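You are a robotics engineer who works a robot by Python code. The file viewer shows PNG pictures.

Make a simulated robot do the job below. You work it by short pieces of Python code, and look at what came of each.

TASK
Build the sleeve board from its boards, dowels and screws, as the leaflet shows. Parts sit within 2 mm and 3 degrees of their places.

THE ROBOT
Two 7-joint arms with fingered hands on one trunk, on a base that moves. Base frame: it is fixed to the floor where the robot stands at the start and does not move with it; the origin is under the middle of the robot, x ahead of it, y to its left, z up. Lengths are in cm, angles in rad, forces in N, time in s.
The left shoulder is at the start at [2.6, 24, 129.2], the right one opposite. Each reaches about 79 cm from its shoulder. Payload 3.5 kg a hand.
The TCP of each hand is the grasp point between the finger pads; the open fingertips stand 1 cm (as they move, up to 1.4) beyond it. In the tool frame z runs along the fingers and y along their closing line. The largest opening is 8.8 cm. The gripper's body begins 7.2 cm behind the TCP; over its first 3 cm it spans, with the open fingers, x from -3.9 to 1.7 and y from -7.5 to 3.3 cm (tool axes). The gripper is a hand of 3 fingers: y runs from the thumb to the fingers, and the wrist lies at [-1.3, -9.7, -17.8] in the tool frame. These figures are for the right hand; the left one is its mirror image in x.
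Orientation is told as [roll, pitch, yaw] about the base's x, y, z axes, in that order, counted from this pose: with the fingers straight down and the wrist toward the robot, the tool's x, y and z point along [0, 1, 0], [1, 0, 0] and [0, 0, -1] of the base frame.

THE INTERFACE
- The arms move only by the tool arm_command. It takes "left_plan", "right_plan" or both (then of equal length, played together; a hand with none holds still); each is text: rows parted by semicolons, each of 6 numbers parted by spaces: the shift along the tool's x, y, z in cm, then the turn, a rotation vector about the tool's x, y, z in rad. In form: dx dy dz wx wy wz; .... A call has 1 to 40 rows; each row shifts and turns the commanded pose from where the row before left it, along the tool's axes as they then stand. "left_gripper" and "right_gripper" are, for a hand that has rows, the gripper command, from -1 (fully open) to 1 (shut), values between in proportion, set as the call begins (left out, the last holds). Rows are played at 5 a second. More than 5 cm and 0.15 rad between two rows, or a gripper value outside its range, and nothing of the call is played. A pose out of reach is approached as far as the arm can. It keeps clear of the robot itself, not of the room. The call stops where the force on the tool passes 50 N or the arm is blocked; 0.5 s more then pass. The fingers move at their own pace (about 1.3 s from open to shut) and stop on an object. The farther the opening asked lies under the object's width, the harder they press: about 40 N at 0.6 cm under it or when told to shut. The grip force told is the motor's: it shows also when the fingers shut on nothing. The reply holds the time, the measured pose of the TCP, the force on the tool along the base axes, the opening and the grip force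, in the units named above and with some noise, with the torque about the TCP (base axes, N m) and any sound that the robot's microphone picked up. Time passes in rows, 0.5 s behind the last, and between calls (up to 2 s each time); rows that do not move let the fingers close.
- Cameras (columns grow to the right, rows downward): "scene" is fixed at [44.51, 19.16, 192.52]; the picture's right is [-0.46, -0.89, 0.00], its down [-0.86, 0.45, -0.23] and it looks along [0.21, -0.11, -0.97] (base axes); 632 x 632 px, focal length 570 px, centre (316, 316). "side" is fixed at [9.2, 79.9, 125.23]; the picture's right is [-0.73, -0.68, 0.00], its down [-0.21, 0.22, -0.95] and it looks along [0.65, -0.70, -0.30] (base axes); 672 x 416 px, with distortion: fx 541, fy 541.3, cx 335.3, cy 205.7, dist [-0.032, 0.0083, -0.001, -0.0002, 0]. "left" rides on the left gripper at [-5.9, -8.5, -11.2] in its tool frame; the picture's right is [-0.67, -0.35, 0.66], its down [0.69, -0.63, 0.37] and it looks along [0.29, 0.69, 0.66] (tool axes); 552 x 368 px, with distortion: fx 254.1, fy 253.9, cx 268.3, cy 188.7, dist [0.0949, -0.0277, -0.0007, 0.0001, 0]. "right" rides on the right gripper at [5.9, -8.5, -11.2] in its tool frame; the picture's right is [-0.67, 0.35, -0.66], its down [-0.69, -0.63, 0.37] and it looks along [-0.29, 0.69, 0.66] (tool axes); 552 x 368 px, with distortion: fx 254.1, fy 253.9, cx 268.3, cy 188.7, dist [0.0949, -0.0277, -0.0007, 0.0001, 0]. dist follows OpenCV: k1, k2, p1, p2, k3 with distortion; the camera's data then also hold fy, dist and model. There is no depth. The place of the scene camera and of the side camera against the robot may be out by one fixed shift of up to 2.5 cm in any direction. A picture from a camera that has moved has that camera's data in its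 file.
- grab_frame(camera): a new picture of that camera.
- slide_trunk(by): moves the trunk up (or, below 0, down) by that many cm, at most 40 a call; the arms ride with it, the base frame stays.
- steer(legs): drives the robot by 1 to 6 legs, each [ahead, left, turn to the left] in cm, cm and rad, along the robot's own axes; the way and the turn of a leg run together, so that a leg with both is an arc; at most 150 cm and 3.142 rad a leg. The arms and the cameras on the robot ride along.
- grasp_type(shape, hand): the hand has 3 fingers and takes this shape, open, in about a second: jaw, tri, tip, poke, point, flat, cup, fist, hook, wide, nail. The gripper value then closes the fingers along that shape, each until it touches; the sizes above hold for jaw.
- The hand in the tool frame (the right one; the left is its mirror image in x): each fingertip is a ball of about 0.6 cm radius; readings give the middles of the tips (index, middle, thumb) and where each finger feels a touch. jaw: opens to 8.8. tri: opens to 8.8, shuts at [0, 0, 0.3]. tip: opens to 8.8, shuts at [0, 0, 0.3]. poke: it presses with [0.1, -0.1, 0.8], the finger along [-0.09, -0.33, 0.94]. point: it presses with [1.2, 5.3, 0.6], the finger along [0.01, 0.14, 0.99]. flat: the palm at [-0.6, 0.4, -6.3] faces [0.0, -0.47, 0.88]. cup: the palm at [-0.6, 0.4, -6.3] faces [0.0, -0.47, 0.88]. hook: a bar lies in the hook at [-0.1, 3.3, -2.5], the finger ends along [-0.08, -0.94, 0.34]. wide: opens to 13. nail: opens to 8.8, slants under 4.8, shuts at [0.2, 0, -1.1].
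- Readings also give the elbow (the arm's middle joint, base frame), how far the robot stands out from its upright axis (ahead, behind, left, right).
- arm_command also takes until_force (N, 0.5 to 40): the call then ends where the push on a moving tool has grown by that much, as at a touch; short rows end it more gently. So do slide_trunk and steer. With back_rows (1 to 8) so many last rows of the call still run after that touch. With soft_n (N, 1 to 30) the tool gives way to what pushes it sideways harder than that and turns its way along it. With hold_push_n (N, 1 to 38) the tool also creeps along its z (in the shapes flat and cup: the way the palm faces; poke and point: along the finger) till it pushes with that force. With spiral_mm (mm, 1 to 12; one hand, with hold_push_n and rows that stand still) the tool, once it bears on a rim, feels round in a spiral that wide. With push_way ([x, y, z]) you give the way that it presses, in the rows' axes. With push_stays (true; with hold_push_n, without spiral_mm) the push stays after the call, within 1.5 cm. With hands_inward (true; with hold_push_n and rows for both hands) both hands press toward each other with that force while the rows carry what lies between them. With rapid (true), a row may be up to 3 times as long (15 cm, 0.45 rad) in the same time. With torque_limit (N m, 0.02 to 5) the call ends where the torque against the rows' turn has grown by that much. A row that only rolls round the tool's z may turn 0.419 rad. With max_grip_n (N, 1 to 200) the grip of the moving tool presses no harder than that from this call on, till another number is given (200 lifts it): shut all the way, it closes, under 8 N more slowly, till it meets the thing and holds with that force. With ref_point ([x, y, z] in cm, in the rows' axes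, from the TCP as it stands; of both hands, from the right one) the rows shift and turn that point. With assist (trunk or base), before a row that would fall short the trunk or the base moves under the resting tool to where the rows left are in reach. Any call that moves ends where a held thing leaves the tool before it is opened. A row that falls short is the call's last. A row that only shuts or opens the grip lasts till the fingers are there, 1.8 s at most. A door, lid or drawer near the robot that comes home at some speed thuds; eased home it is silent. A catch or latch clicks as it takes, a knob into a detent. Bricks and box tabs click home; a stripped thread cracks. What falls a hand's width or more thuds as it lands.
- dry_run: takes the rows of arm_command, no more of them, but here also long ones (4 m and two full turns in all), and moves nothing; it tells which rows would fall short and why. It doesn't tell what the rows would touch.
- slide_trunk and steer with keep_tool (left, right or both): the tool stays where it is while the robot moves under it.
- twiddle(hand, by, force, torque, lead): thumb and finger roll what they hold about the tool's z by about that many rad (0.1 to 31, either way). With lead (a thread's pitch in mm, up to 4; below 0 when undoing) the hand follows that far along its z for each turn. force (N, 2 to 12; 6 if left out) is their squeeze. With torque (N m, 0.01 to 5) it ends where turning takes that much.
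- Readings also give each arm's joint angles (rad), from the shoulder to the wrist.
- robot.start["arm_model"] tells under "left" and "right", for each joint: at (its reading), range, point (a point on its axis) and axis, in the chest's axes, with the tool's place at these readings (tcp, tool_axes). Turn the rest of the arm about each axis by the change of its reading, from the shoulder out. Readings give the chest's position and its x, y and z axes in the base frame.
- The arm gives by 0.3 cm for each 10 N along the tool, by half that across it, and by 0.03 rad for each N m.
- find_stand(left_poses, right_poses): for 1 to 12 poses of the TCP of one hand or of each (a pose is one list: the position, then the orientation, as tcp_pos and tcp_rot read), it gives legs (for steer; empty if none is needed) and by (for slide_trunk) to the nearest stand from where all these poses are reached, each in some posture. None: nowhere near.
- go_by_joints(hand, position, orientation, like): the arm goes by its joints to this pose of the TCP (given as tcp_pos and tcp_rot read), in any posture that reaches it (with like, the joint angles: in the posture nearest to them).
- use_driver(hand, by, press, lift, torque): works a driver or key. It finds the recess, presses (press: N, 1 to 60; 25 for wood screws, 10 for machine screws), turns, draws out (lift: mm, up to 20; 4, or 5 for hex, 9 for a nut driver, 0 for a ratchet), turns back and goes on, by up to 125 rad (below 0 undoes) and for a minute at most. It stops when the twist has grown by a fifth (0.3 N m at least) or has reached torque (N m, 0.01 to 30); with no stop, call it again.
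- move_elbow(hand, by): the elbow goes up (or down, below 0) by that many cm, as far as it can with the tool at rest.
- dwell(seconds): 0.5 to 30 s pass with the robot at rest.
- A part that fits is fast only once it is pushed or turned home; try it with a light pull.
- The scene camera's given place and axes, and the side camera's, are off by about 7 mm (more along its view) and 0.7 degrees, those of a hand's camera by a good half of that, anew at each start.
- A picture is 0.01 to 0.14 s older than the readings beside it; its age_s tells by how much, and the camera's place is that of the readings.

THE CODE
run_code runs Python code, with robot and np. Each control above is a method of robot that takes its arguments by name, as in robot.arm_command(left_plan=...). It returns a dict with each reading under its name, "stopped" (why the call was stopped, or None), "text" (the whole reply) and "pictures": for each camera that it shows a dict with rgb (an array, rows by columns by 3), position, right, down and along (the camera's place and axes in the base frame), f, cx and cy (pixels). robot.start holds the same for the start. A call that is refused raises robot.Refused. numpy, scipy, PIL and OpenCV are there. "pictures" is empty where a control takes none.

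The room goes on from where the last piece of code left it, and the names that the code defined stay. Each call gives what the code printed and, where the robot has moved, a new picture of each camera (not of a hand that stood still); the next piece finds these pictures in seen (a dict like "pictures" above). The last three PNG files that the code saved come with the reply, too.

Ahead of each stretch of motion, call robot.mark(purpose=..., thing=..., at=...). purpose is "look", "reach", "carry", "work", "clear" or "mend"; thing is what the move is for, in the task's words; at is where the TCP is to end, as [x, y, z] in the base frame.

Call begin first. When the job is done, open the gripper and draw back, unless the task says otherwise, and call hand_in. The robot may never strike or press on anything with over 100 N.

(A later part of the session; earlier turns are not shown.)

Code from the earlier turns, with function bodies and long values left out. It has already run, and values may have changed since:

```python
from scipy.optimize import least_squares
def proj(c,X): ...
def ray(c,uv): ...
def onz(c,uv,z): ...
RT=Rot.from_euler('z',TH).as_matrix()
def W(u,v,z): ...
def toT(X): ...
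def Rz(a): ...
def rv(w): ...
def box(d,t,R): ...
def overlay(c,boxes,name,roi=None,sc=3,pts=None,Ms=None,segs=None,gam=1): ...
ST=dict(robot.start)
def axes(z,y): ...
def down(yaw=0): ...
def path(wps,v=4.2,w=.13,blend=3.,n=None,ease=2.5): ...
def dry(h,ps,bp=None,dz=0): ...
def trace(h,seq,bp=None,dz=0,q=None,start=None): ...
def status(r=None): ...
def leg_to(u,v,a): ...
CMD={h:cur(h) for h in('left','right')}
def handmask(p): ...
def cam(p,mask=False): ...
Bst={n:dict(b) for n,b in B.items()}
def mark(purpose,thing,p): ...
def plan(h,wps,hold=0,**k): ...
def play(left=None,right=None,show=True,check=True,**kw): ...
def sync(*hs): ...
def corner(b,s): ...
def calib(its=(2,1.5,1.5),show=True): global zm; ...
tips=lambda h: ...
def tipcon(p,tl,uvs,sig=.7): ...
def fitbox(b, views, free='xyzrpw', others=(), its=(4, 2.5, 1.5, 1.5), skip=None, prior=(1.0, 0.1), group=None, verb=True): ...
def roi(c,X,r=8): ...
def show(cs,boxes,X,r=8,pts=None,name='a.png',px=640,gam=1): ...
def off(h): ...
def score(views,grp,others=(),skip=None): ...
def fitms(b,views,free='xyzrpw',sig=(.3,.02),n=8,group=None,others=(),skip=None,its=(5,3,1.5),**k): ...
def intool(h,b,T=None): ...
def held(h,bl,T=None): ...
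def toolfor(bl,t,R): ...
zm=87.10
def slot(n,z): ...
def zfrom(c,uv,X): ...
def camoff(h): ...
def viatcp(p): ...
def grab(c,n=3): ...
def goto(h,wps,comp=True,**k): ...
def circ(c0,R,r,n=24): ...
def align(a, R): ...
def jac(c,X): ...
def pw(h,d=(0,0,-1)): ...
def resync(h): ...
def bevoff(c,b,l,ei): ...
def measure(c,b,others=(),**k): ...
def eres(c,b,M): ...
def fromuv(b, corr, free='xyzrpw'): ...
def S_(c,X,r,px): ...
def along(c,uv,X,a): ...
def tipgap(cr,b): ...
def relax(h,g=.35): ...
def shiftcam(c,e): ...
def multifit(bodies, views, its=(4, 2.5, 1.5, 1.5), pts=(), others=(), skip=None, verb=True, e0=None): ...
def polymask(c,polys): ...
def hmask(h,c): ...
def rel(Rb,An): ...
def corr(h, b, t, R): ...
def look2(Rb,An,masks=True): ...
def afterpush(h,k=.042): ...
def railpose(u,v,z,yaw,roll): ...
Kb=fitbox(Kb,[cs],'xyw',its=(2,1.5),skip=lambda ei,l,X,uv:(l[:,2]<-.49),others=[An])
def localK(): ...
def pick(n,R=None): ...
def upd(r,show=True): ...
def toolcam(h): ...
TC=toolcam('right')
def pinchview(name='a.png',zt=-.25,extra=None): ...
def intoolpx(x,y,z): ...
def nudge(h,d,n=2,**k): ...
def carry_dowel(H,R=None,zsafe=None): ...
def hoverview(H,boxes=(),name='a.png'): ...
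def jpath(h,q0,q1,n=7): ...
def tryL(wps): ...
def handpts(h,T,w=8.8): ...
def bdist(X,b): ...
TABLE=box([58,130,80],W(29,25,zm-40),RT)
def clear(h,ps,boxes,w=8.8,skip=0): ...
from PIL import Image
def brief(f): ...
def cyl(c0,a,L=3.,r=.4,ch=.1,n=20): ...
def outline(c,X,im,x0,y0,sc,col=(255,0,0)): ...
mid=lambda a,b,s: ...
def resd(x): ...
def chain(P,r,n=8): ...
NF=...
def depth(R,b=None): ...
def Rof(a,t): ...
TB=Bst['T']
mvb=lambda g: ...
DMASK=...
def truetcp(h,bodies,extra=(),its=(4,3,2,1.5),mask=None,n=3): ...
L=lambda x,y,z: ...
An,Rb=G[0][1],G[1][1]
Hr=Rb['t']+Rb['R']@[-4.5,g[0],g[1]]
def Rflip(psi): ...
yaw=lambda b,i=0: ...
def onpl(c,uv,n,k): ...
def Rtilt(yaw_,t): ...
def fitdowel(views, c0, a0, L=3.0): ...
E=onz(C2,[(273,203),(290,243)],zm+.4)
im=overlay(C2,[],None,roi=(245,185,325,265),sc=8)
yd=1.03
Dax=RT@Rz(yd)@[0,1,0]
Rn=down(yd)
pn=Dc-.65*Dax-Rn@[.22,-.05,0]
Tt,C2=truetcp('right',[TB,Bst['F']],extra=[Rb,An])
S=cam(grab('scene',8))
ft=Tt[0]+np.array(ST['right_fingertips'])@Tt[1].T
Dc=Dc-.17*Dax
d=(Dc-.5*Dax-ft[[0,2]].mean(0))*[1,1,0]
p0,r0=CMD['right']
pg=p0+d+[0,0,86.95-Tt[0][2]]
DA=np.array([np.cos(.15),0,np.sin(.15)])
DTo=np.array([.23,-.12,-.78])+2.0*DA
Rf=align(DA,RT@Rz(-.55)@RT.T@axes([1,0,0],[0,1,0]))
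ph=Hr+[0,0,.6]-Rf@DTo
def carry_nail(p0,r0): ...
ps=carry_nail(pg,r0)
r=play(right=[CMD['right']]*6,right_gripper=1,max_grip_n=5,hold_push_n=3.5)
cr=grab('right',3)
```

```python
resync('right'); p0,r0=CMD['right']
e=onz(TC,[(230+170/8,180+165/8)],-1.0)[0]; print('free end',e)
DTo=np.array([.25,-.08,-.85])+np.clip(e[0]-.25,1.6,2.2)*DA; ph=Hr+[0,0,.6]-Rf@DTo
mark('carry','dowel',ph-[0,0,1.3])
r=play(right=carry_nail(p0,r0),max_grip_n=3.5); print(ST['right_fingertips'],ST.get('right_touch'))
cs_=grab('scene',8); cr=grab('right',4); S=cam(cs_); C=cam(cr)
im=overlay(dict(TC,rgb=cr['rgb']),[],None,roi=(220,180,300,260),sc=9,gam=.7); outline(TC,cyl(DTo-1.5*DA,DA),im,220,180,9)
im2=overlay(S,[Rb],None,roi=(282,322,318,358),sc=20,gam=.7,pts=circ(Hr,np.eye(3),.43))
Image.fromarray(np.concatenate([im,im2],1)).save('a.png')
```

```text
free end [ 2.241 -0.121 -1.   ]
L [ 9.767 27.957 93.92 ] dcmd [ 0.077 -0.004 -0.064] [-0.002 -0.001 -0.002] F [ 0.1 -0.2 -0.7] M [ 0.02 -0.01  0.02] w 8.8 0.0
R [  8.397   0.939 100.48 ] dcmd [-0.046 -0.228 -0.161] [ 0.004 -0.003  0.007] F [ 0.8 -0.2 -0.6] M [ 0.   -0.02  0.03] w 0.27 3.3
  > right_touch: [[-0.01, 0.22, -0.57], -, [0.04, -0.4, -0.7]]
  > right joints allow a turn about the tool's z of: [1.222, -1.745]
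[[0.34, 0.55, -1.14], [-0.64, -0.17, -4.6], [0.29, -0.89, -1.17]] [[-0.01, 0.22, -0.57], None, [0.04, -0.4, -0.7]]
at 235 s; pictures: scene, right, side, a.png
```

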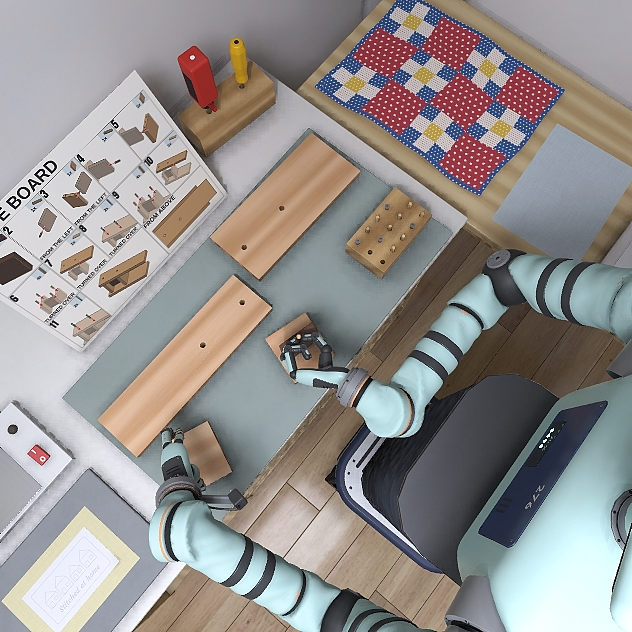

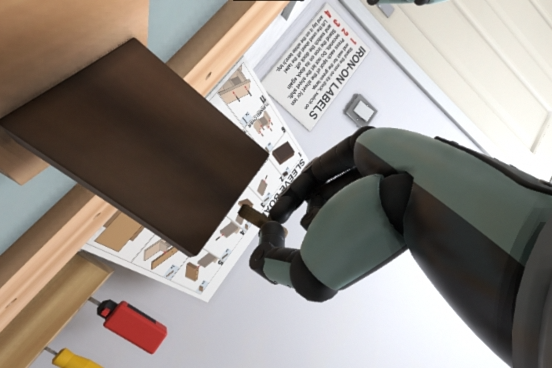

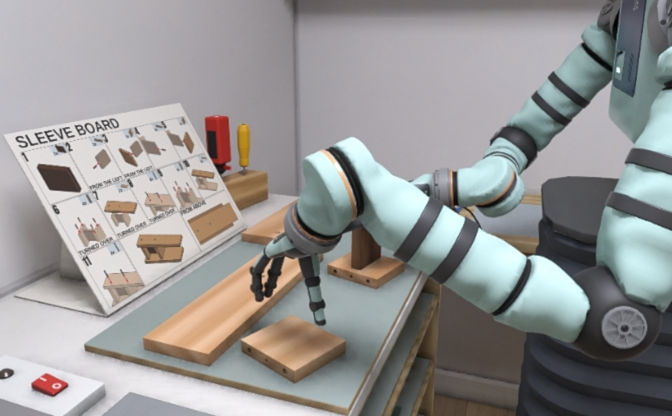

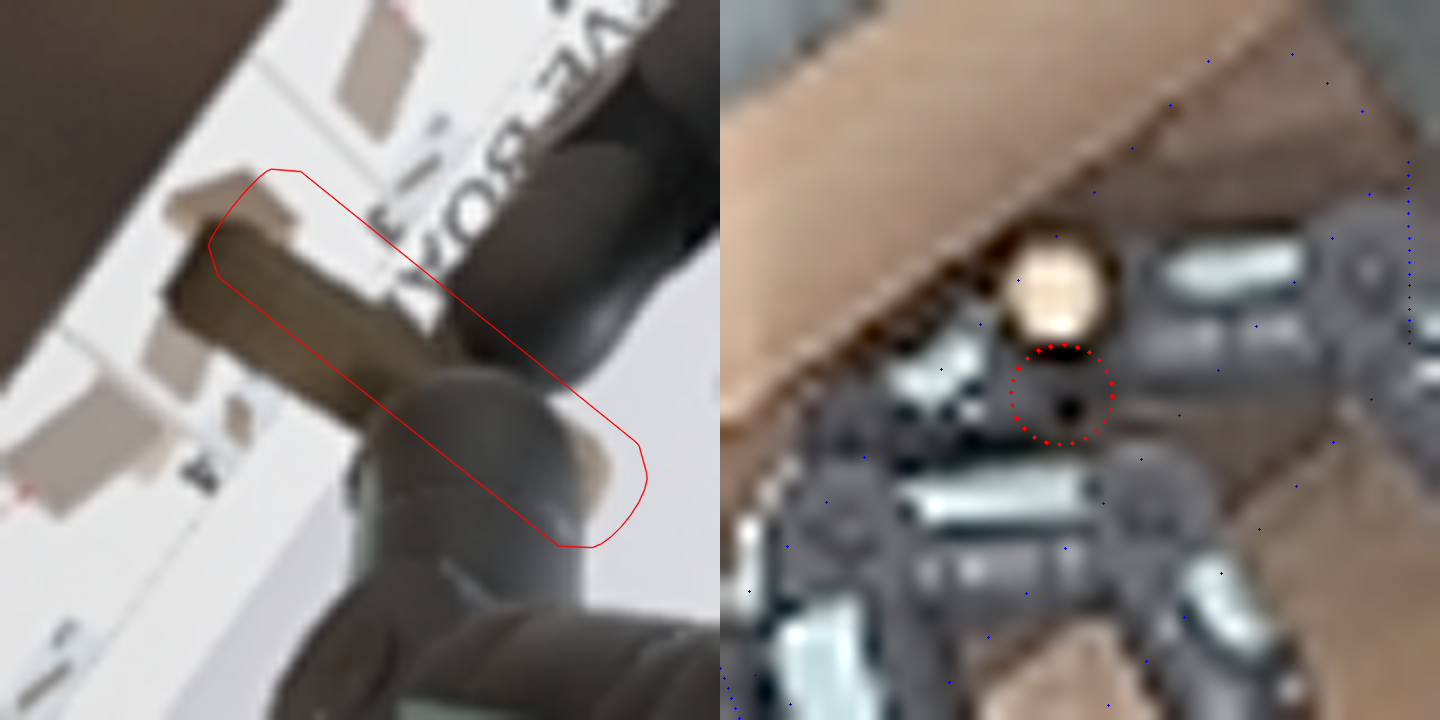

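```python
cd=grab('side',6); D=cam(cd); D['mask']=DMASK; C['sig']=(.15,.005); C['mask']=hmask('right',C)|polymask(C,[[(236,196),(290,190),(300,300),(245,270)]])
S['mask']=polymask(S,[[(279,340),(292,333),(322,332),(336,350),(340,370),(375,370),(375,410),(335,395),(290,385)]])
overlay(S,[An,Rb],'a.png',roi=(255,300,345,395),sc=8)
overlay(D,[An,Rb],'b.png',roi=(320,220,420,300),sc=8)
overlay(C,[An,Rb],'c.png',sc=2,gam=.6); None
```

```text
at 235 s; pictures: a.png, b.png, c.png
```

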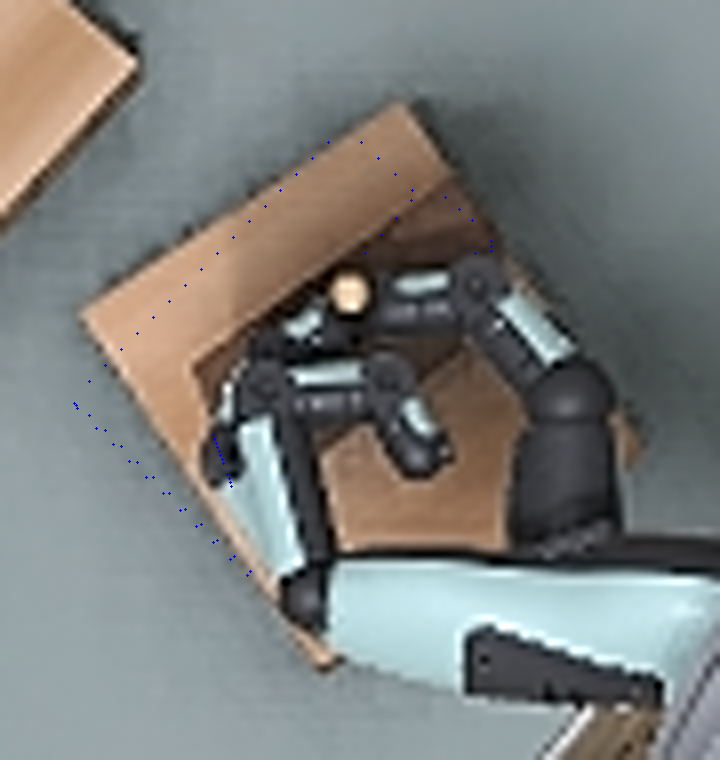

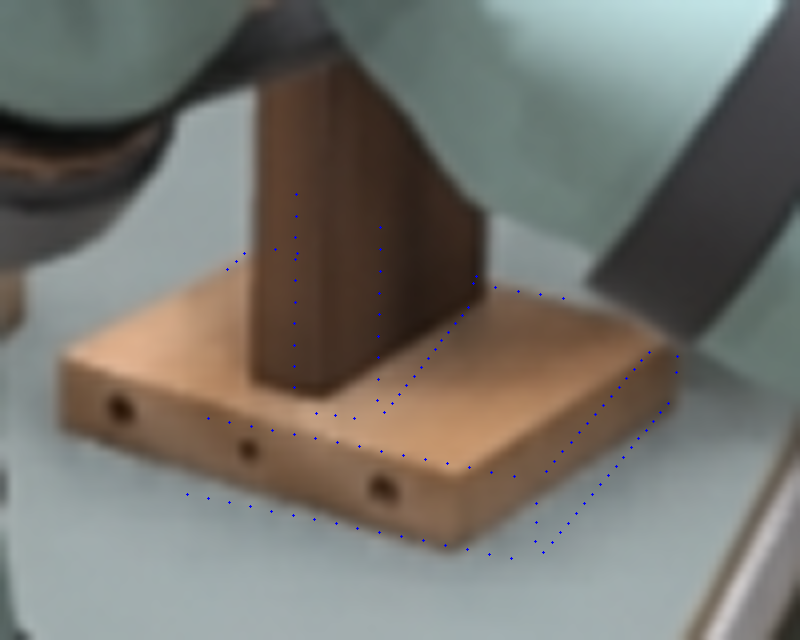

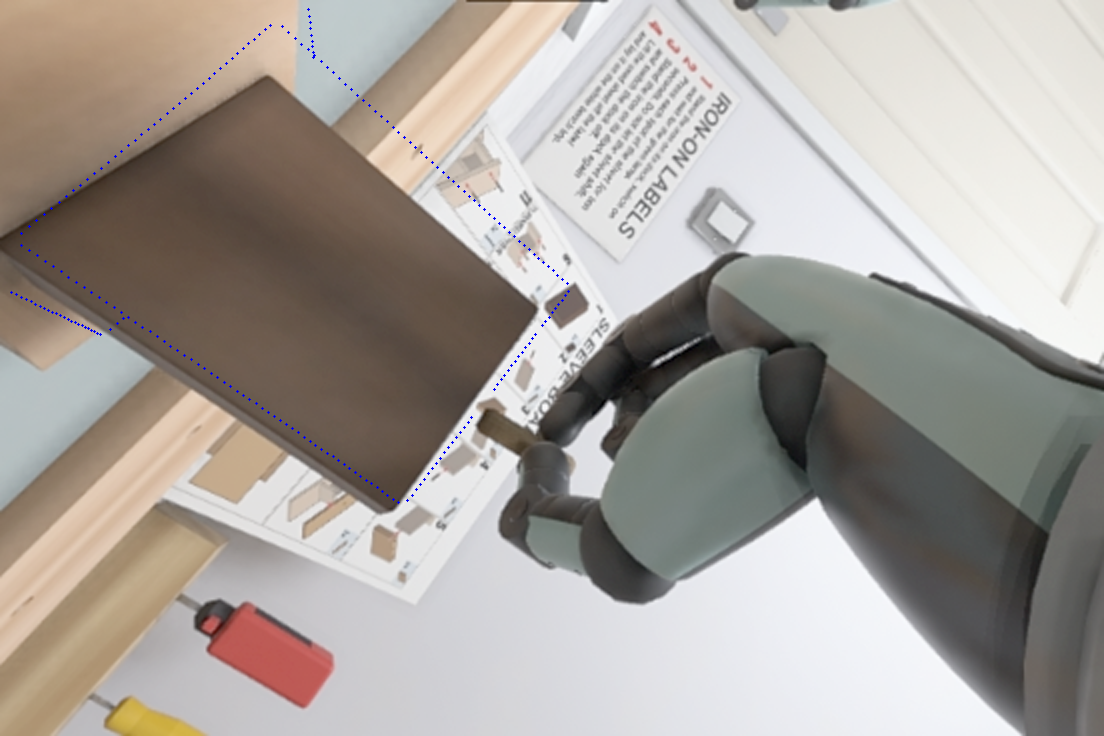

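```python
P=onz(S,np.array([(80,317),(403,102),(645,457),(327,668)])/8+[255,300],zm+1.8); c1=P.mean(0); e=(P[1]-P[2]+P[0]-P[3])@RT; ya=np.arctan2(e[1],e[0]); print(toT(c1),ya)
M=Rz(ya-yaw(An)); c0=An['t'].copy(); c1[2]=c0[2]; mvb=lambda g:box(g['d'],c1+M@(g['t']-c0),M@g['R'])
G,Cs=multifit([(mvb(An),[mvb(An)],(.15,.15,.02,.002,.002,.03)),(mvb(Rb),[mvb(Rb)],(.15,.15,.04,.004,.004,.05))],[S,D,C],its=(6,4,3,2,1.5))
An,Rb=G[0][1],G[1][1]; print(yaw(An),yaw(Rb,2)-np.pi)
Hr=Rb['t']-Rb['R']@[4.5,0,0]; print(toT(Hr)); Hr[2]=97.94
C2=Cs[2]; Rt=C2['R']@TC['R'].T; Tt=(C2['t']-Rt@TC['t'],Rt); print('true tcp',toT(Tt[0]))
show(Cs[:2],[An,Rb],Rb['t']-[0,0,1],8,name='a.png'); overlay(C2,[An,Rb],'b.png',sc=2,gam=.6)
overlay(dict(TC,rgb=cr['rgb']),[],'c.png',roi=(228,192,298,252),sc=14,gam=.5); None
```

```text
[ 8.012  1.145 88.913] -0.28473639173826676
 body 0 [ 8.091  1.124 88.023] moved [ 0.08  -0.021  0.009 -0.    -0.001 -0.011]
 body 1 [ 8.148  1.092 93.435] moved [ 0.132 -0.005 -0.04  -0.     0.002 -0.019]
 view 0 [0.003 0.003 0.    0.    0.    0.   ] [(0, 0, 30, 0.07), (1, 0, 23, 0.07)]
 view 1 [-0.007 -0.007  0.002 -0.     0.    -0.   ] [(0, 0, 86, 0.08), (1, 0, 43, 0.18)]
 view 2 [-0.153  0.083  0.014  0.003 -0.005  0.002] [(0, 0, 38, 0.13), (1, 0, 296, 0.11)]
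-0.2956623130150175 -0.23550824536722192
[ 8.17   1.087 97.935]
true tcp [  8.22    1.043 100.565]
at 235 s; pictures: a.png, b.png, c.png
```

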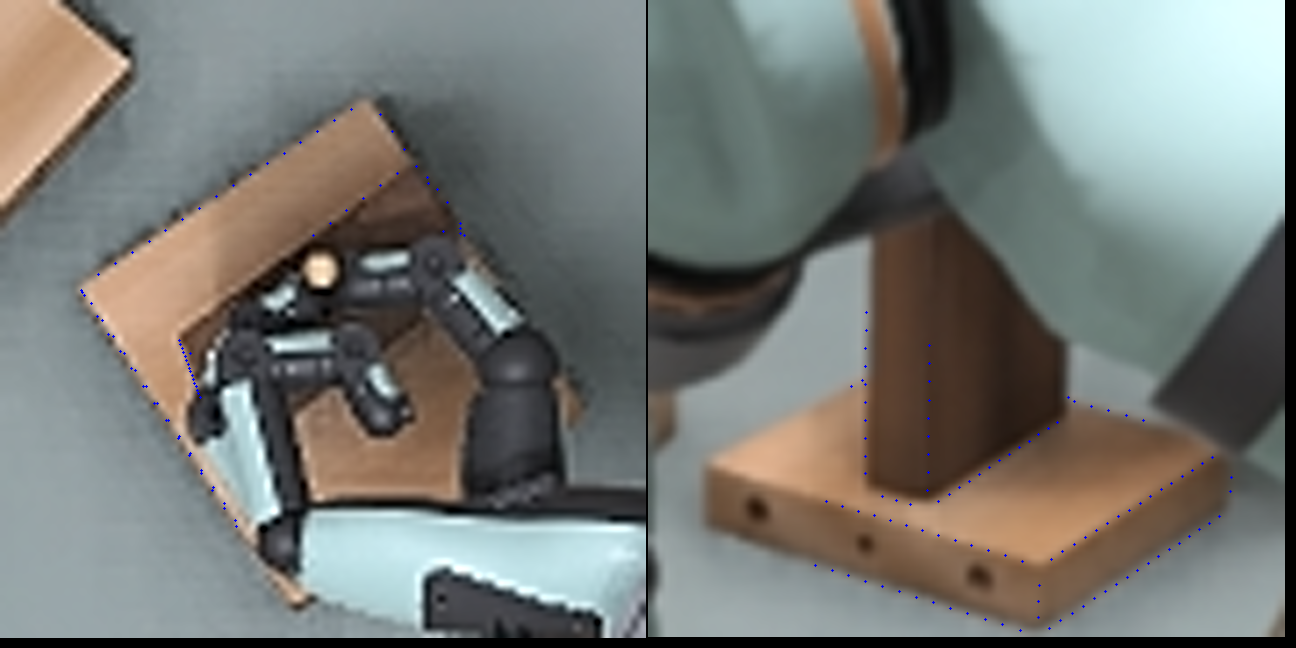

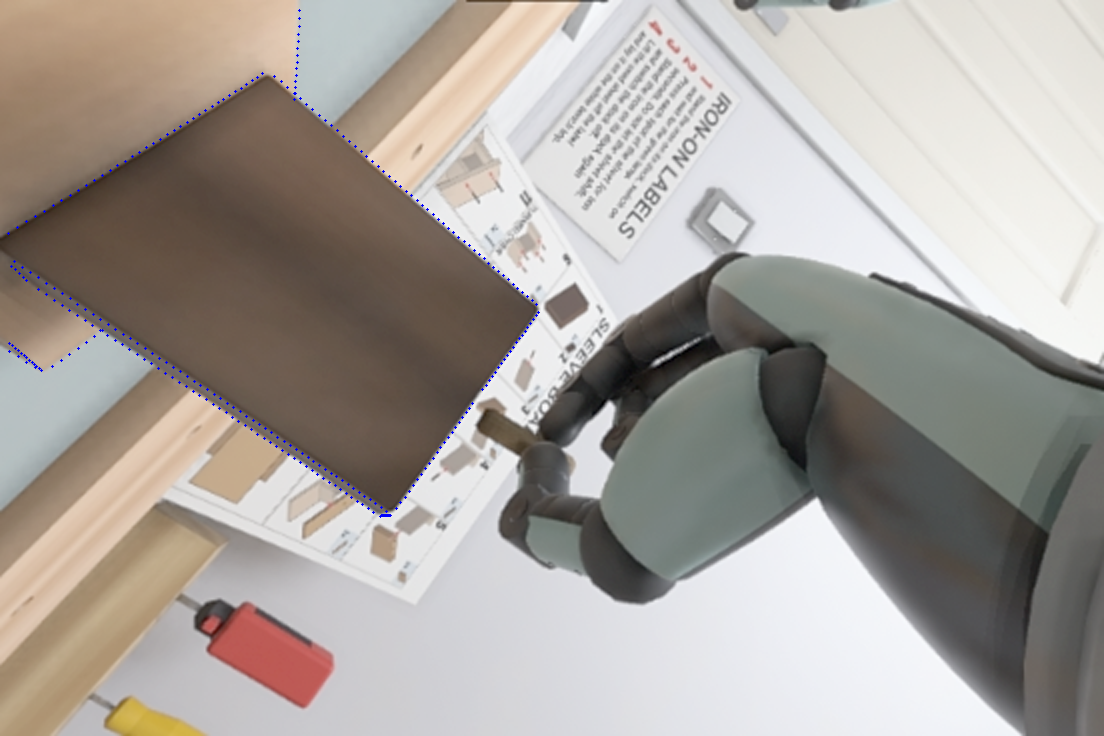

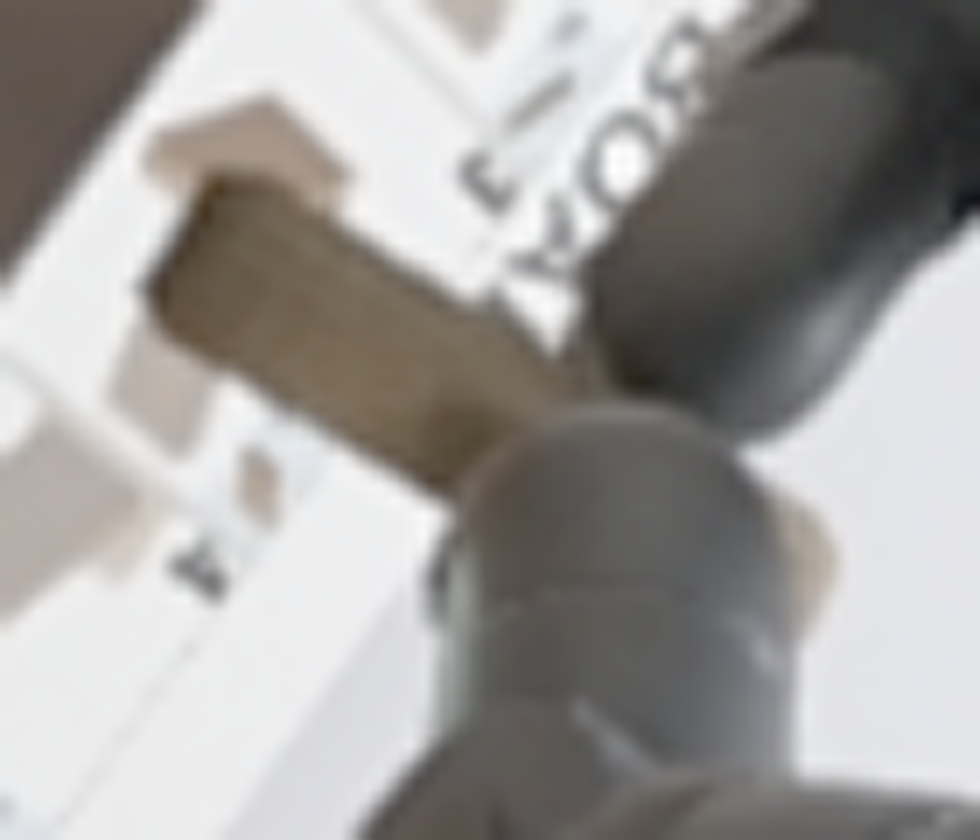

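```python
px=lambda P:np.array(P,float)/14+[228,192]
ed=px([(262,178),(340,226),(420,272),(460,296),(175,342),(290,412),(380,462),(445,497)]); fe=px((176,234)); te=px((812,572))
def resd(x):
    t=x[:3]; a=np.array([1,x[3],x[4]]); a/=np.linalg.norm(a); r=[]
    for uv in ed:
        d=ray(TC,[uv])[0]; n=np.cross(d,a); n/=np.linalg.norm(n); r.append((abs((TC['t']-t)@n)-.39)/.02)
    r+=list((proj(TC,t)[0]-fe)/.6)+list((proj(TC,t-3*a)[0]-te)/1.5)+list((proj(S,Tt[0]+Rt@(t-3*a)+RT@x[5:8])[0]-[298.85,336.65])/.25)+list(x[5:8]/.06)
    s=(t[0]-.02)/a[0]; q=t-s*a; r+=[(q[1]+.12)/.06,(q[2]+.62)/.1]
    return np.array(r)
so=least_squares(resd,[2,-.1,.1,0,.35,0,0,0]); x=so.x; print(x,so.fun.round(1)); cov=np.linalg.inv(so.jac.T@so.jac); print('sd',np.sqrt(np.diag(cov)))
DA=np.array([1,x[3],x[4]]); DA/=np.linalg.norm(DA); DTo=x[:3]
tipw=Tt[0]+Rt@DTo+.5*RT@x[5:8]; aw=Rt@DA; print('tip',toT(tipw),'axis',aw@RT,'to hole',(Hr-tipw)@RT)
im=overlay(dict(TC,rgb=cr['rgb']),[],None,roi=(228,192,298,252),sc=12,gam=.5); outline(TC,cyl(DTo-1.5*DA,DA),im,228,192,12)
im2=overlay(S,[Rb],None,roi=(282,322,318,358),sc=20,gam=.7,pts=circ(Hr,np.eye(3),.43)); outline(S,cyl(tipw-1.5*aw,aw),im2,282,322,20,(0,255,0))
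Image.fromarray(np.concatenate([im,im2],1)).save('a.png')
```

```text
[ 2.068  0.015  0.294 -0.004  0.402  0.068 -0.03   0.014] [-0.6 -1.2 -1.1 -1.3 -1.4 -0.7 -1.  -1.4 -0.5  0.1  0.2  1.7  0.4  0.8  1.1 -0.5  0.2  2.4  0.9]
sd [0.075 0.161 0.199 0.068 0.093 0.057 0.04  0.06 ]
tip [ 8.261  1.066 98.484] axis [ 0.203 -0.114 -0.973] to hole [-0.091  0.021 -0.544]
at 235 s; pictures: a.png
```

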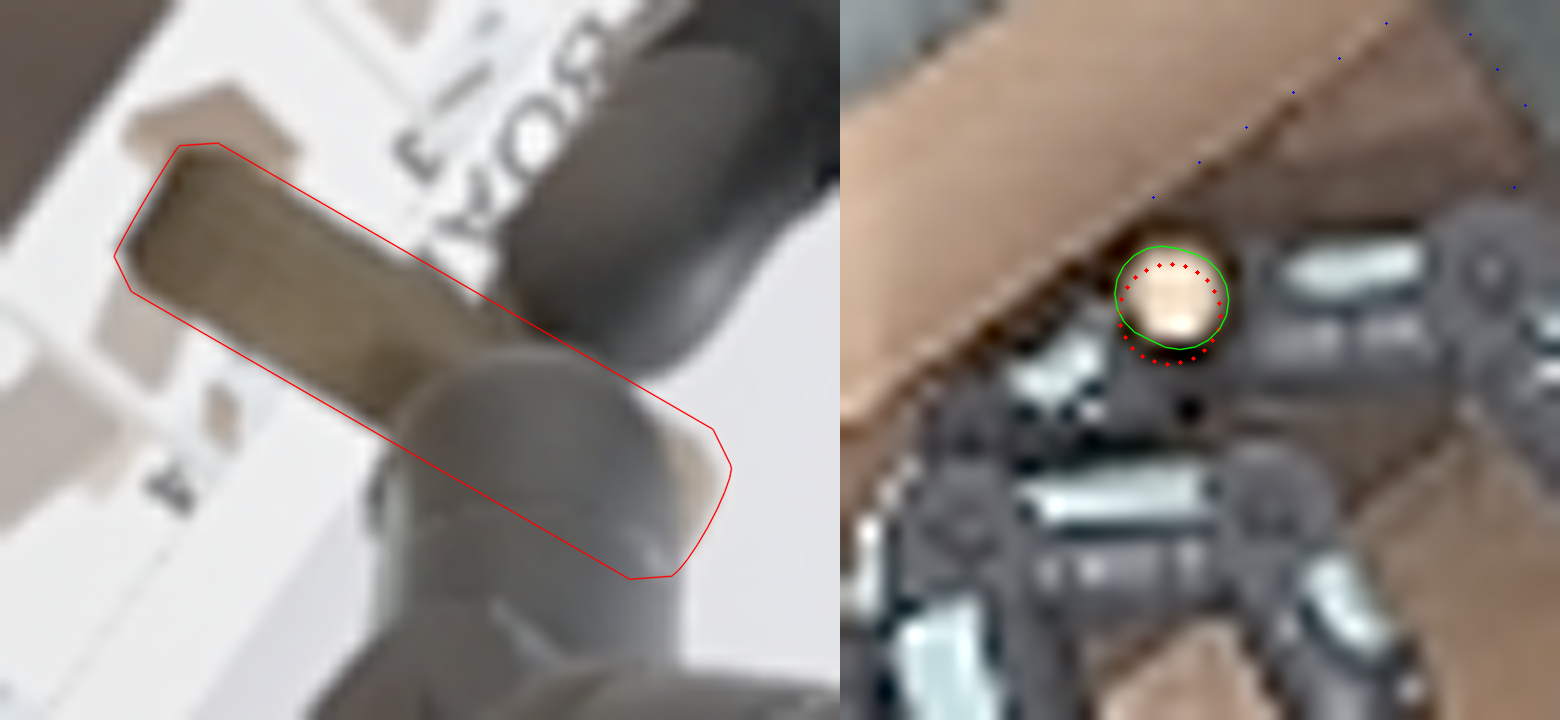

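```python
Hr=Hr+RT@[-.03,0,0]
w_=np.cross(aw,[0,0,-1]); M=rv(w_/np.linalg.norm(w_)*np.arcsin(np.linalg.norm(w_))); p0,r0=CMD['right']; tc=p0+r0@DTo
r1=M@r0; t1=tc+(Hr+[0,0,.35]-tipw)
ps=[(tc+(t1-tc)*s-mid(r0,r1,s)@DTo,mid(r0,r1,s)) for s in(.4,.8,1)]
r=play(right=ps); print(ST['right_fingertips'],ST.get('right_touch'))
cs_=grab('scene',8); cr=grab('right',4); cd=grab('side',6); S=cam(cs_); C=cam(cr); D=cam(cd); D['mask']=DMASK
C['sig']=(.15,.005); C['mask']=hmask('right',C)|polymask(C,[[(236,196),(290,190),(300,300),(245,270)]])
S['mask']=polymask(S,[[(279,340),(292,330),(322,329),(336,350),(340,370),(375,370),(375,410),(335,395),(290,385)]])
G,Cs=multifit([(An,[An,Rb],(.1,.1,.02,.002,.002,.02))],[S,D,C],its=(4,3,2,1.5))
An,Rb=G[0][1],G[0][2]; Hr=Rb['t']-Rb['R']@[4.5,0,0]+RT@[-.03,0,0]; Hr[2]=97.94
C2=Cs[2]; Rt=C2['R']@TC['R'].T; Tt=(C2['t']-Rt@TC['t'],Rt); tipw=Tt[0]+Rt@DTo; aw=Rt@DA; print('axis',aw@RT,'to hole',(Hr-tipw)@RT)
im=overlay(dict(TC,rgb=cr['rgb']),[],None,roi=(228,192,298,252),sc=12,gam=.5); outline(TC,cyl(DTo-1.5*DA,DA),im,228,192,12); outline(C2,circ(Hr,np.eye(3),.43),im,228,192,12,(0,255,0))
im2=overlay(S,[Rb],None,roi=(282,322,318,358),sc=20,gam=.7,pts=circ(Hr,np.eye(3),.43)); outline(S,cyl(tipw-1.5*aw,aw),im2,282,322,20,(0,255,0))
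Image.fromarray(np.concatenate([im,im2],1)).save('a.png')
```

```text
STOPPED: stopped in row 3 (right hand): the held thing left the tool; the commanded pose is now the measured one
L [ 9.934 28.093 93.96 ] dcmd [ 0.243  0.132 -0.024] [-0.002 -0.001 -0.002] F [ 0.4  0.1 -0.2] M [-0.   -0.05 -0.02] w 8.8 0.1
R [  8.607   0.796 100.36 ] dcmd [-0.137 -0.155 -0.025] [-0.002 -0.024  0.005] F [ 0.4  0.9 -0.1] M [-0.01  0.   -0.02] w 0.0 3.7
  > right joints allow a turn about the tool's z of: [1.222, -2.793]
  > stopped in row 3 (right hand): the held thing left the tool; the commanded pose is now the measured one
[[0.37, 0.41, -0.98], [-0.65, -0.39, -4.02], [0.21, -0.56, -0.97]] None
 body 0 [ 8.099  1.124 88.022] moved [ 0.008 -0.    -0.001 -0.    -0.002 -0.002]
 view 0 [ 0.002  0.003  0.     0.    -0.    -0.   ] [(0, 0, 27, 0.06), (0, 1, 17, 0.05)]
 view 1 [-0.004 -0.004 -0.    -0.     0.    -0.   ] [(0, 0, 85, 0.07), (0, 1, 37, 0.16)]
 view 2 [0.003 0.025 0.068 0.001 0.004 0.005] [(0, 0, 81, 0.21), (0, 1, 240, 0.14)]
axis [ 0.012 -0.01  -1.   ] to hole [-0.087 -0.05  -0.397]
at 236 s; pictures: scene, right, side, a.png
```

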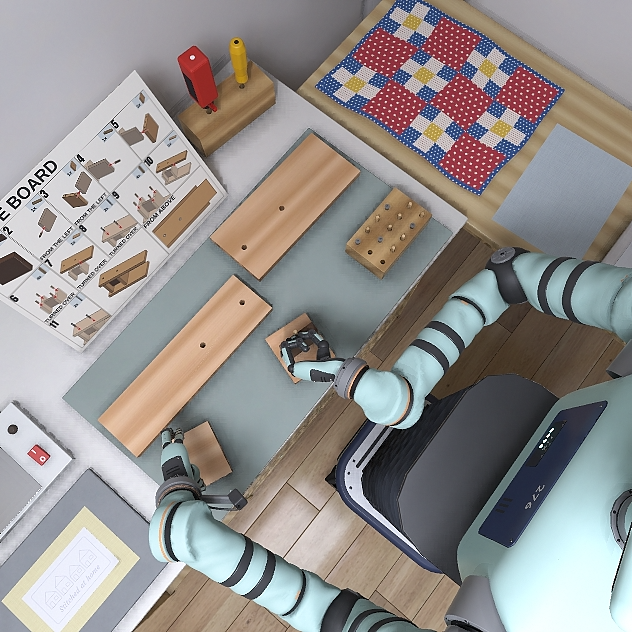

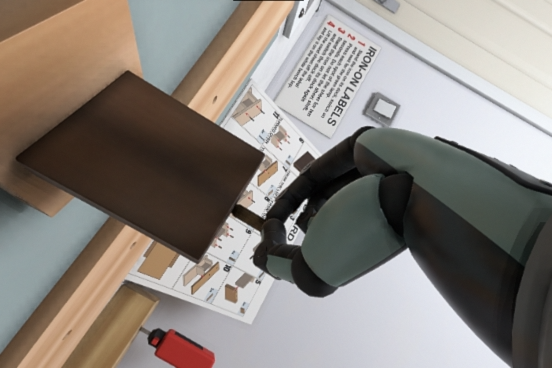

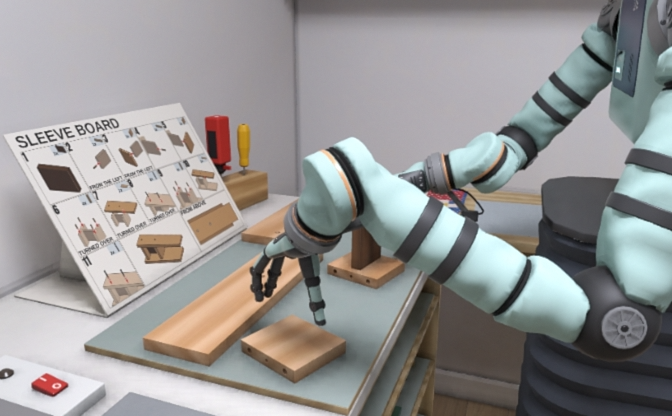

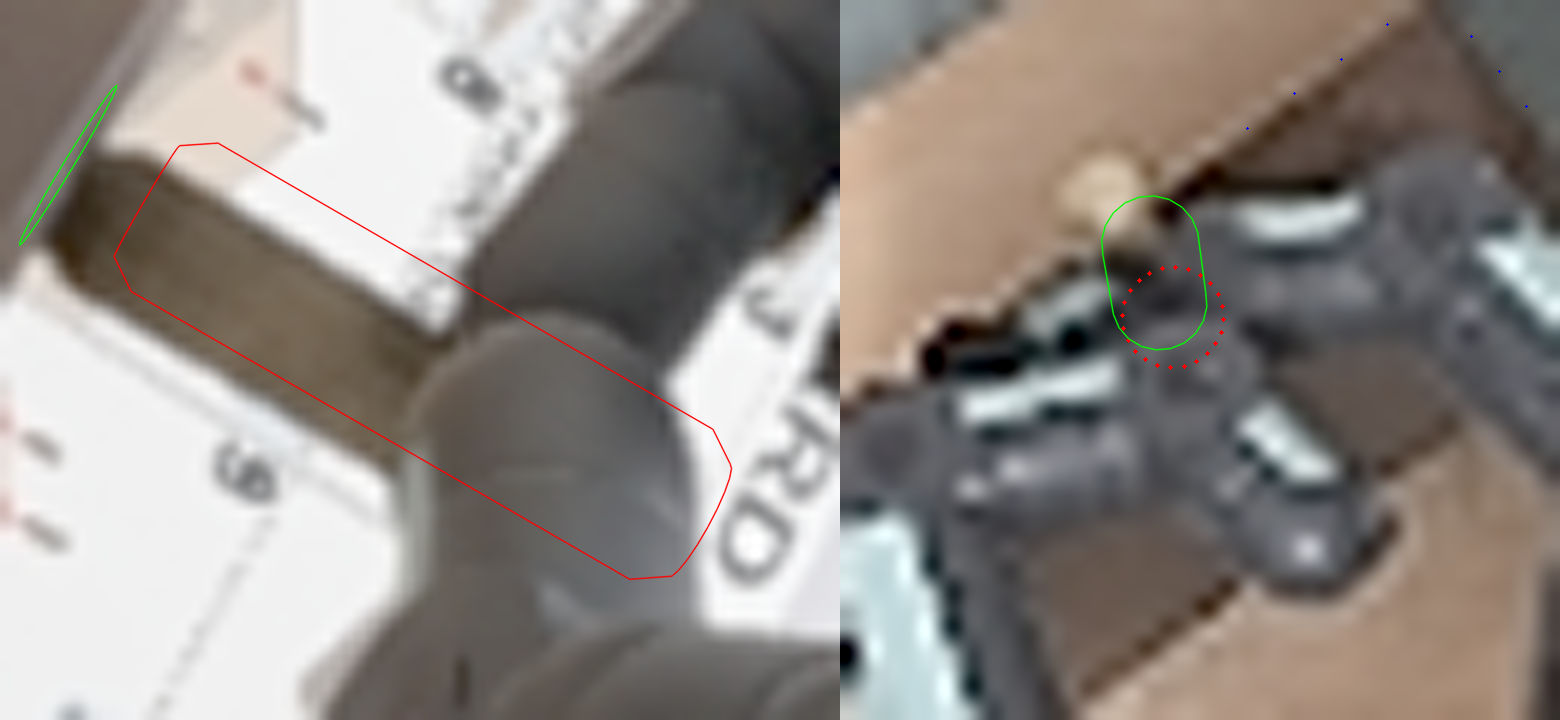

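```python
sync('right')
cs_=grab('scene',8); cr=grab('right',4); S=cam(cs_)
im=overlay(dict(TC,rgb=cr['rgb']),[],None,roi=(218,187,298,257),sc=10,gam=.5); outline(C2,circ(Hr,np.eye(3),.43),im,218,187,10,(0,255,0))
im2=overlay(S,[Rb],None,roi=(280,320,315,355),sc=20,gam=.7,pts=circ(Hr,np.eye(3),.43))
Image.fromarray(np.concatenate([im,im2],1)).save('a.png'); overlay(S,[],'b.png',roi=(200,240,400,440),sc=5); None
```

```text
at 236 s; pictures: a.png, b.png
```

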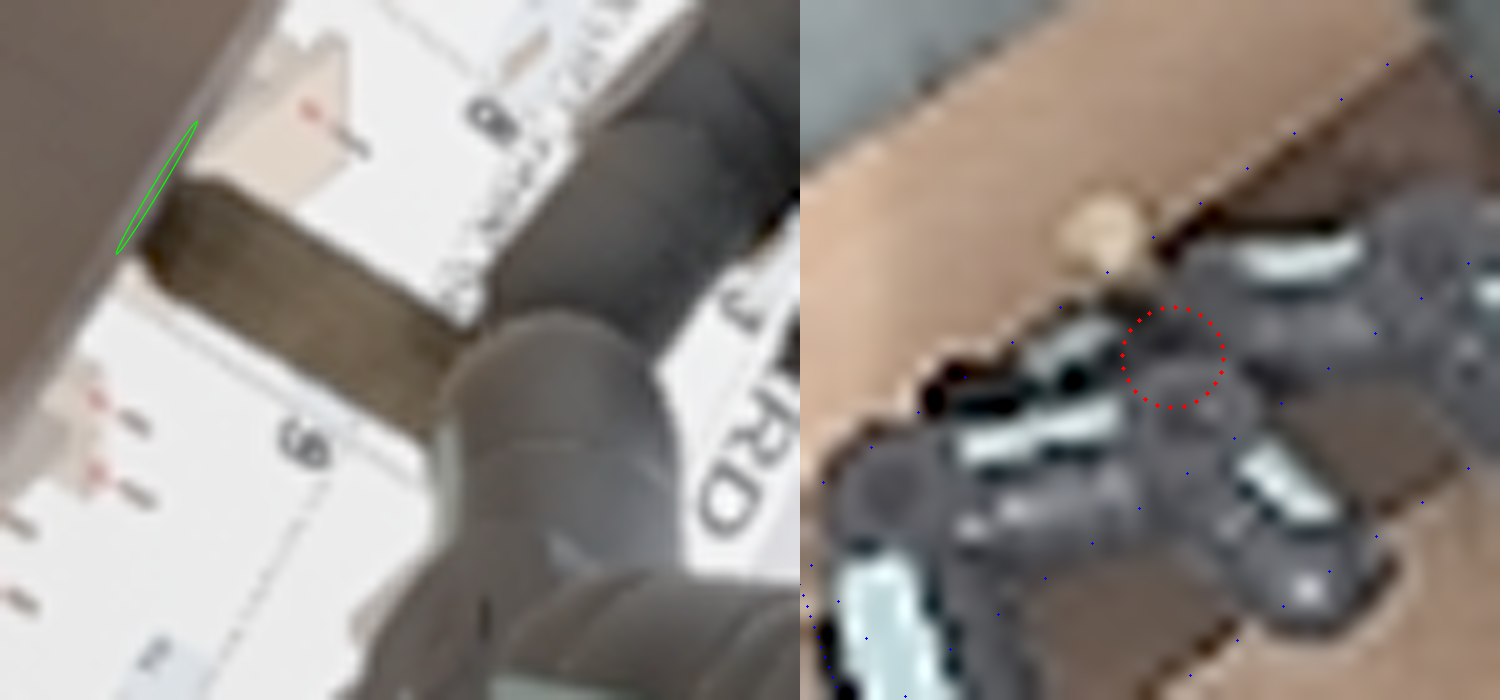

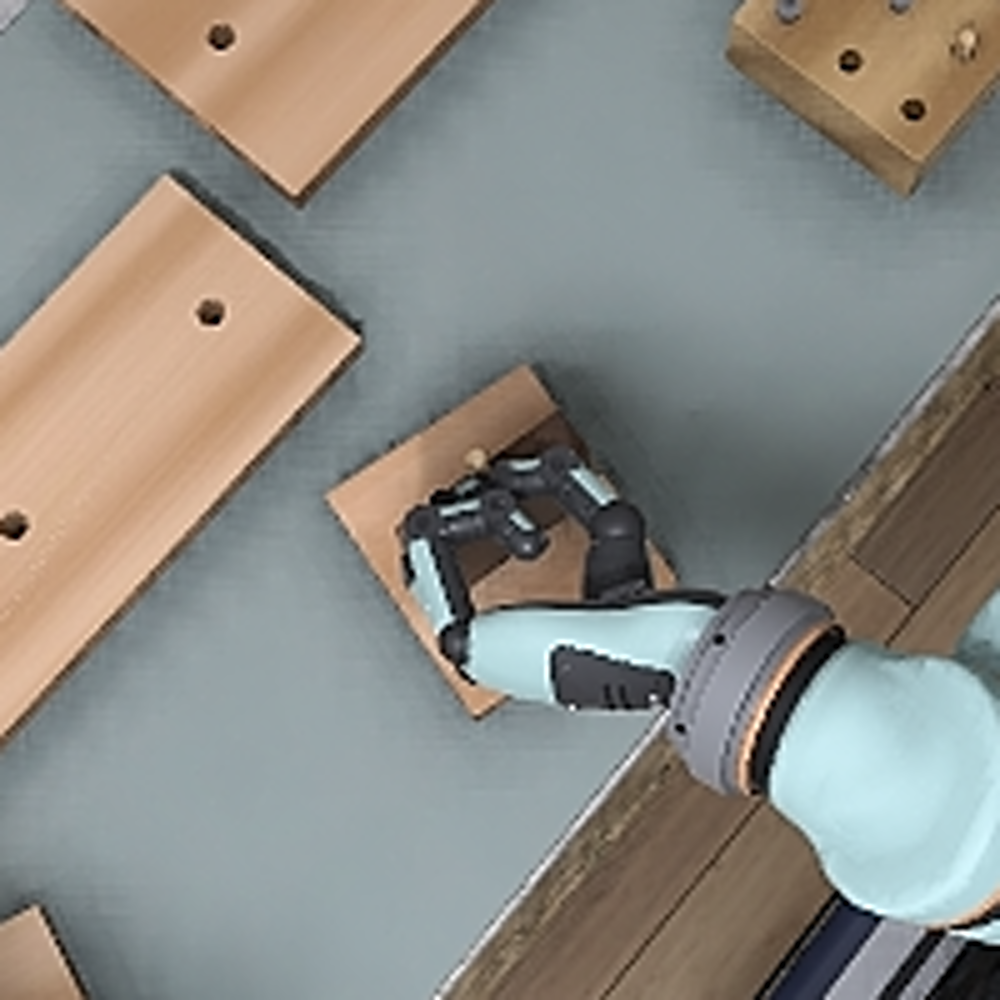

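```python
px=lambda P:np.array(P,float)/10+[218,187]
ed=px([(225,180),(310,230),(400,284),(450,315),(165,287),(250,336),(340,390),(415,437)]); fe=px((160,210))
def resd(x):
    t=W(x[0],x[1],97.94); a=RT@np.array([x[2],x[3],1]); a/=np.linalg.norm(a); r=[]
    for uv in ed:
        d=ray(C2,[uv])[0]; n=np.cross(d,a); n/=np.linalg.norm(n); r.append((abs((C2['t']-t)@n)-.365)/.02)
    r+=list((proj(C2,t)[0]-fe)/1.5)+list((proj(S,t+3*a)[0]-[295.25,331.65])/.25)+[x[2]/.05,x[3]/.05]
    return np.array(r)
so=least_squares(resd,[8.7,1,0,0]); x=so.x; print(x,so.fun.round(1),np.sqrt(np.diag(np.linalg.inv(so.jac.T@so.jac))))
Df=W(x[0],x[1],97.94); print('hole',toT(Hr),'offset in rail frame',(Df-Hr)@Rb['R'])
g=(Rb['t']-Rb['R']@[4.5,0,0]); print(toT(onz(S,[(295.25,331.65)],100.94)))
im=overlay(dict(TC,rgb=cr['rgb']),[],None,roi=(218,187,298,257),sc=10,gam=.5); outline(C2,cyl(Df+[0,0,1.5],[0,0,1]),im,218,187,10)
Image.fromarray(im).save('a.png')
```

```text
[ 8.869  1.052 -0.025 -0.007] [-0.5 -0.4 -0.5 -0.7 -0.4 -0.8 -0.7 -0.2 -0.5 -0.2 -0.  -0.3 -0.5 -0.1] [0.146 0.02  0.047 0.011]
hole [ 8.132  1.09  97.94 ] offset in rail frame [-0.002 -0.137 -0.725]
[[  8.785   1.041 100.94 ]]
at 236 s; pictures: a.png
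```

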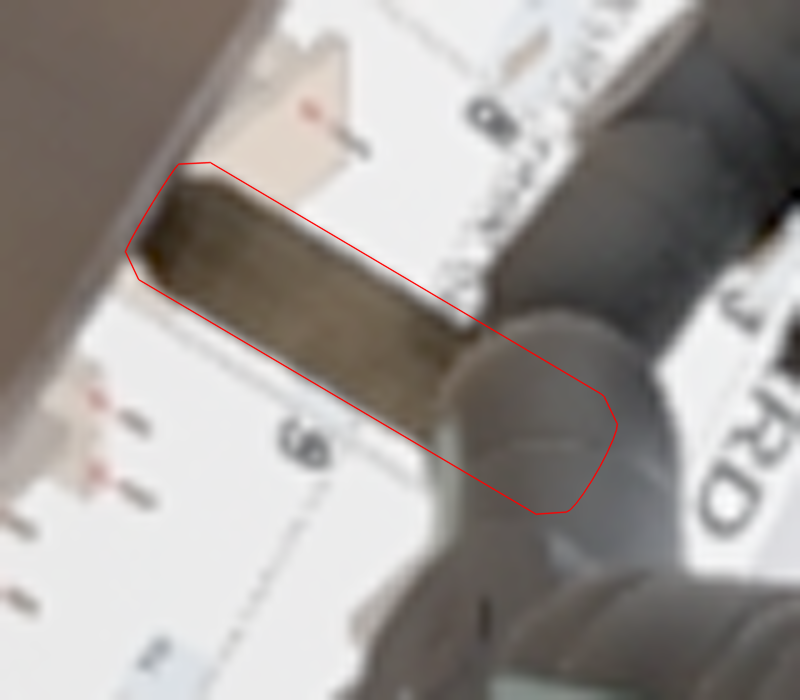

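```python
Df=W(8.79,1.045,97.94)
BO=np.array([.25,-.06,-1.12])
fw=Tt[1]@[0,0,1]; fw[2]=0; fw/=np.linalg.norm(fw)
cur_b=Tt[0]+Tt[1]@BO; tgt=Df+[0,0,2.15]+.08*fw; d=tgt-cur_b; print(toT(cur_b),d@RT,d@fw,Tt[1].T@d)
p0,r0=CMD['right']
mark('mend','dowel',p0+d)
r=play(right=[(p0-.05*fw,r0)]*4+[(p0+d*s,r0) for s in(.25,.6,.9,1)],right_gripper=.6,max_grip_n=200); print(ST['right_fingertips'],ST.get('right_touch'))
def look_nail(zoom=True):
    global cs_,cr,cd,S,C,D,An,Rb,Hr,C2,Rt,Tt
    cs_=grab('scene',8); cr=grab('right',4); cd=grab('side',6); S=cam(cs_); C=cam(cr); D=cam(cd); D['mask']=DMASK
    C['sig']=(.15,.005); C['mask']=hmask('right',C)|polymask(C,[[(232,190),(290,185),(300,300),(240,270)]])
    S['mask']=polymask(S,[[(277,338),(290,326),(322,325),(336,350),(340,370),(375,370),(375,410),(335,395),(290,385)]])
    G,Cs=multifit([(An,[An,Rb],(.1,.1,.02,.002,.002,.02))],[S,D,C],its=(4,3,2,1.5))
    An,Rb=G[0][1],G[0][2]; Hr=Rb['t']-Rb['R']@[4.5,0,0]+RT@[-.03,0,0]; Hr[2]=97.94
    C2=Cs[2]; Rt=C2['R']@TC['R'].T; Tt=(C2['t']-Rt@TC['t'],Rt); ft=Tt[0]+np.array(ST['right_fingertips'])@Rt.T
    im=overlay(dict(TC,rgb=cr['rgb']),[],None,roi=(225,180,305,250),sc=10,gam=.5); outline(C2,cyl(Df+[0,0,1.5],[0,0,1]),im,225,180,10); outline(C2,circ(Hr,np.eye(3),.43),im,225,180,10,(0,255,0))
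    im2=overlay(S,[Rb],None,roi=(280,318,315,353),sc=20,gam=.7,pts=np.r_[circ(Hr,np.eye(3),.43),ft]); outline(S,circ(Df+[0,0,3],np.eye(3),.35),im2,280,318,20,(0,255,0))
    Image.fromarray(np.concatenate([im,im2],1)).save('a.png'); return ft
ft=look_nail(); sd=Rt@[0,1,0]; print('fwd',(ft[[0,2]]-Df)@fw,'side',(ft[[0,2]]-Df)@sd,'up',ft[[0,2],2]-97.94)
```

```text
[  7.606   1.416 100.541] [ 1.252 -0.412 -0.451] 1.2864781773515122 [-0.04   0.289  1.363]
L [ 9.93  28.084 93.96 ] dcmd [ 0.24   0.123 -0.024] [-0.002 -0.001 -0.002] F [-0.8 -0.5 -0.4] M [ 0.   -0.02  0.01] w 8.8 0.0
R [ 9.809  0.35  99.85 ] dcmd [-0.051 -0.033 -0.059] [0. 0. 0.] F [-0.8  0.5 -1.5] M [0.01 0.02 0.  ] w 1.82 0.1
  > right joints allow a turn about the tool's z of: [1.222, -2.793]
[[0.14, 1.56, -1.05], [-0.7, -0.28, -3.97], [0.27, -1.52, -1.23]] None
 body 0 [ 8.112  1.137 88.022] moved [ 0.012  0.013  0.    -0.    -0.     0.   ]
 view 0 [-0.    -0.001  0.     0.    -0.    -0.   ] [(0, 0, 28, 0.09), (0, 1, 7, 0.42)]
 view 1 [ 0.    -0.003 -0.001  0.     0.    -0.   ] [(0, 0, 85, 0.06), (0, 1, 37, 0.13)]
 view 2 [-0.025  0.02  -0.012  0.     0.001  0.003] [(0, 0, 60, 0.21), (0, 1, 267, 0.15)]
fwd [ 0.144 -0.076] side [ 1.535 -1.545] up [2.135 2.071]
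at 239 s; pictures: scene, right, side, a.png
```

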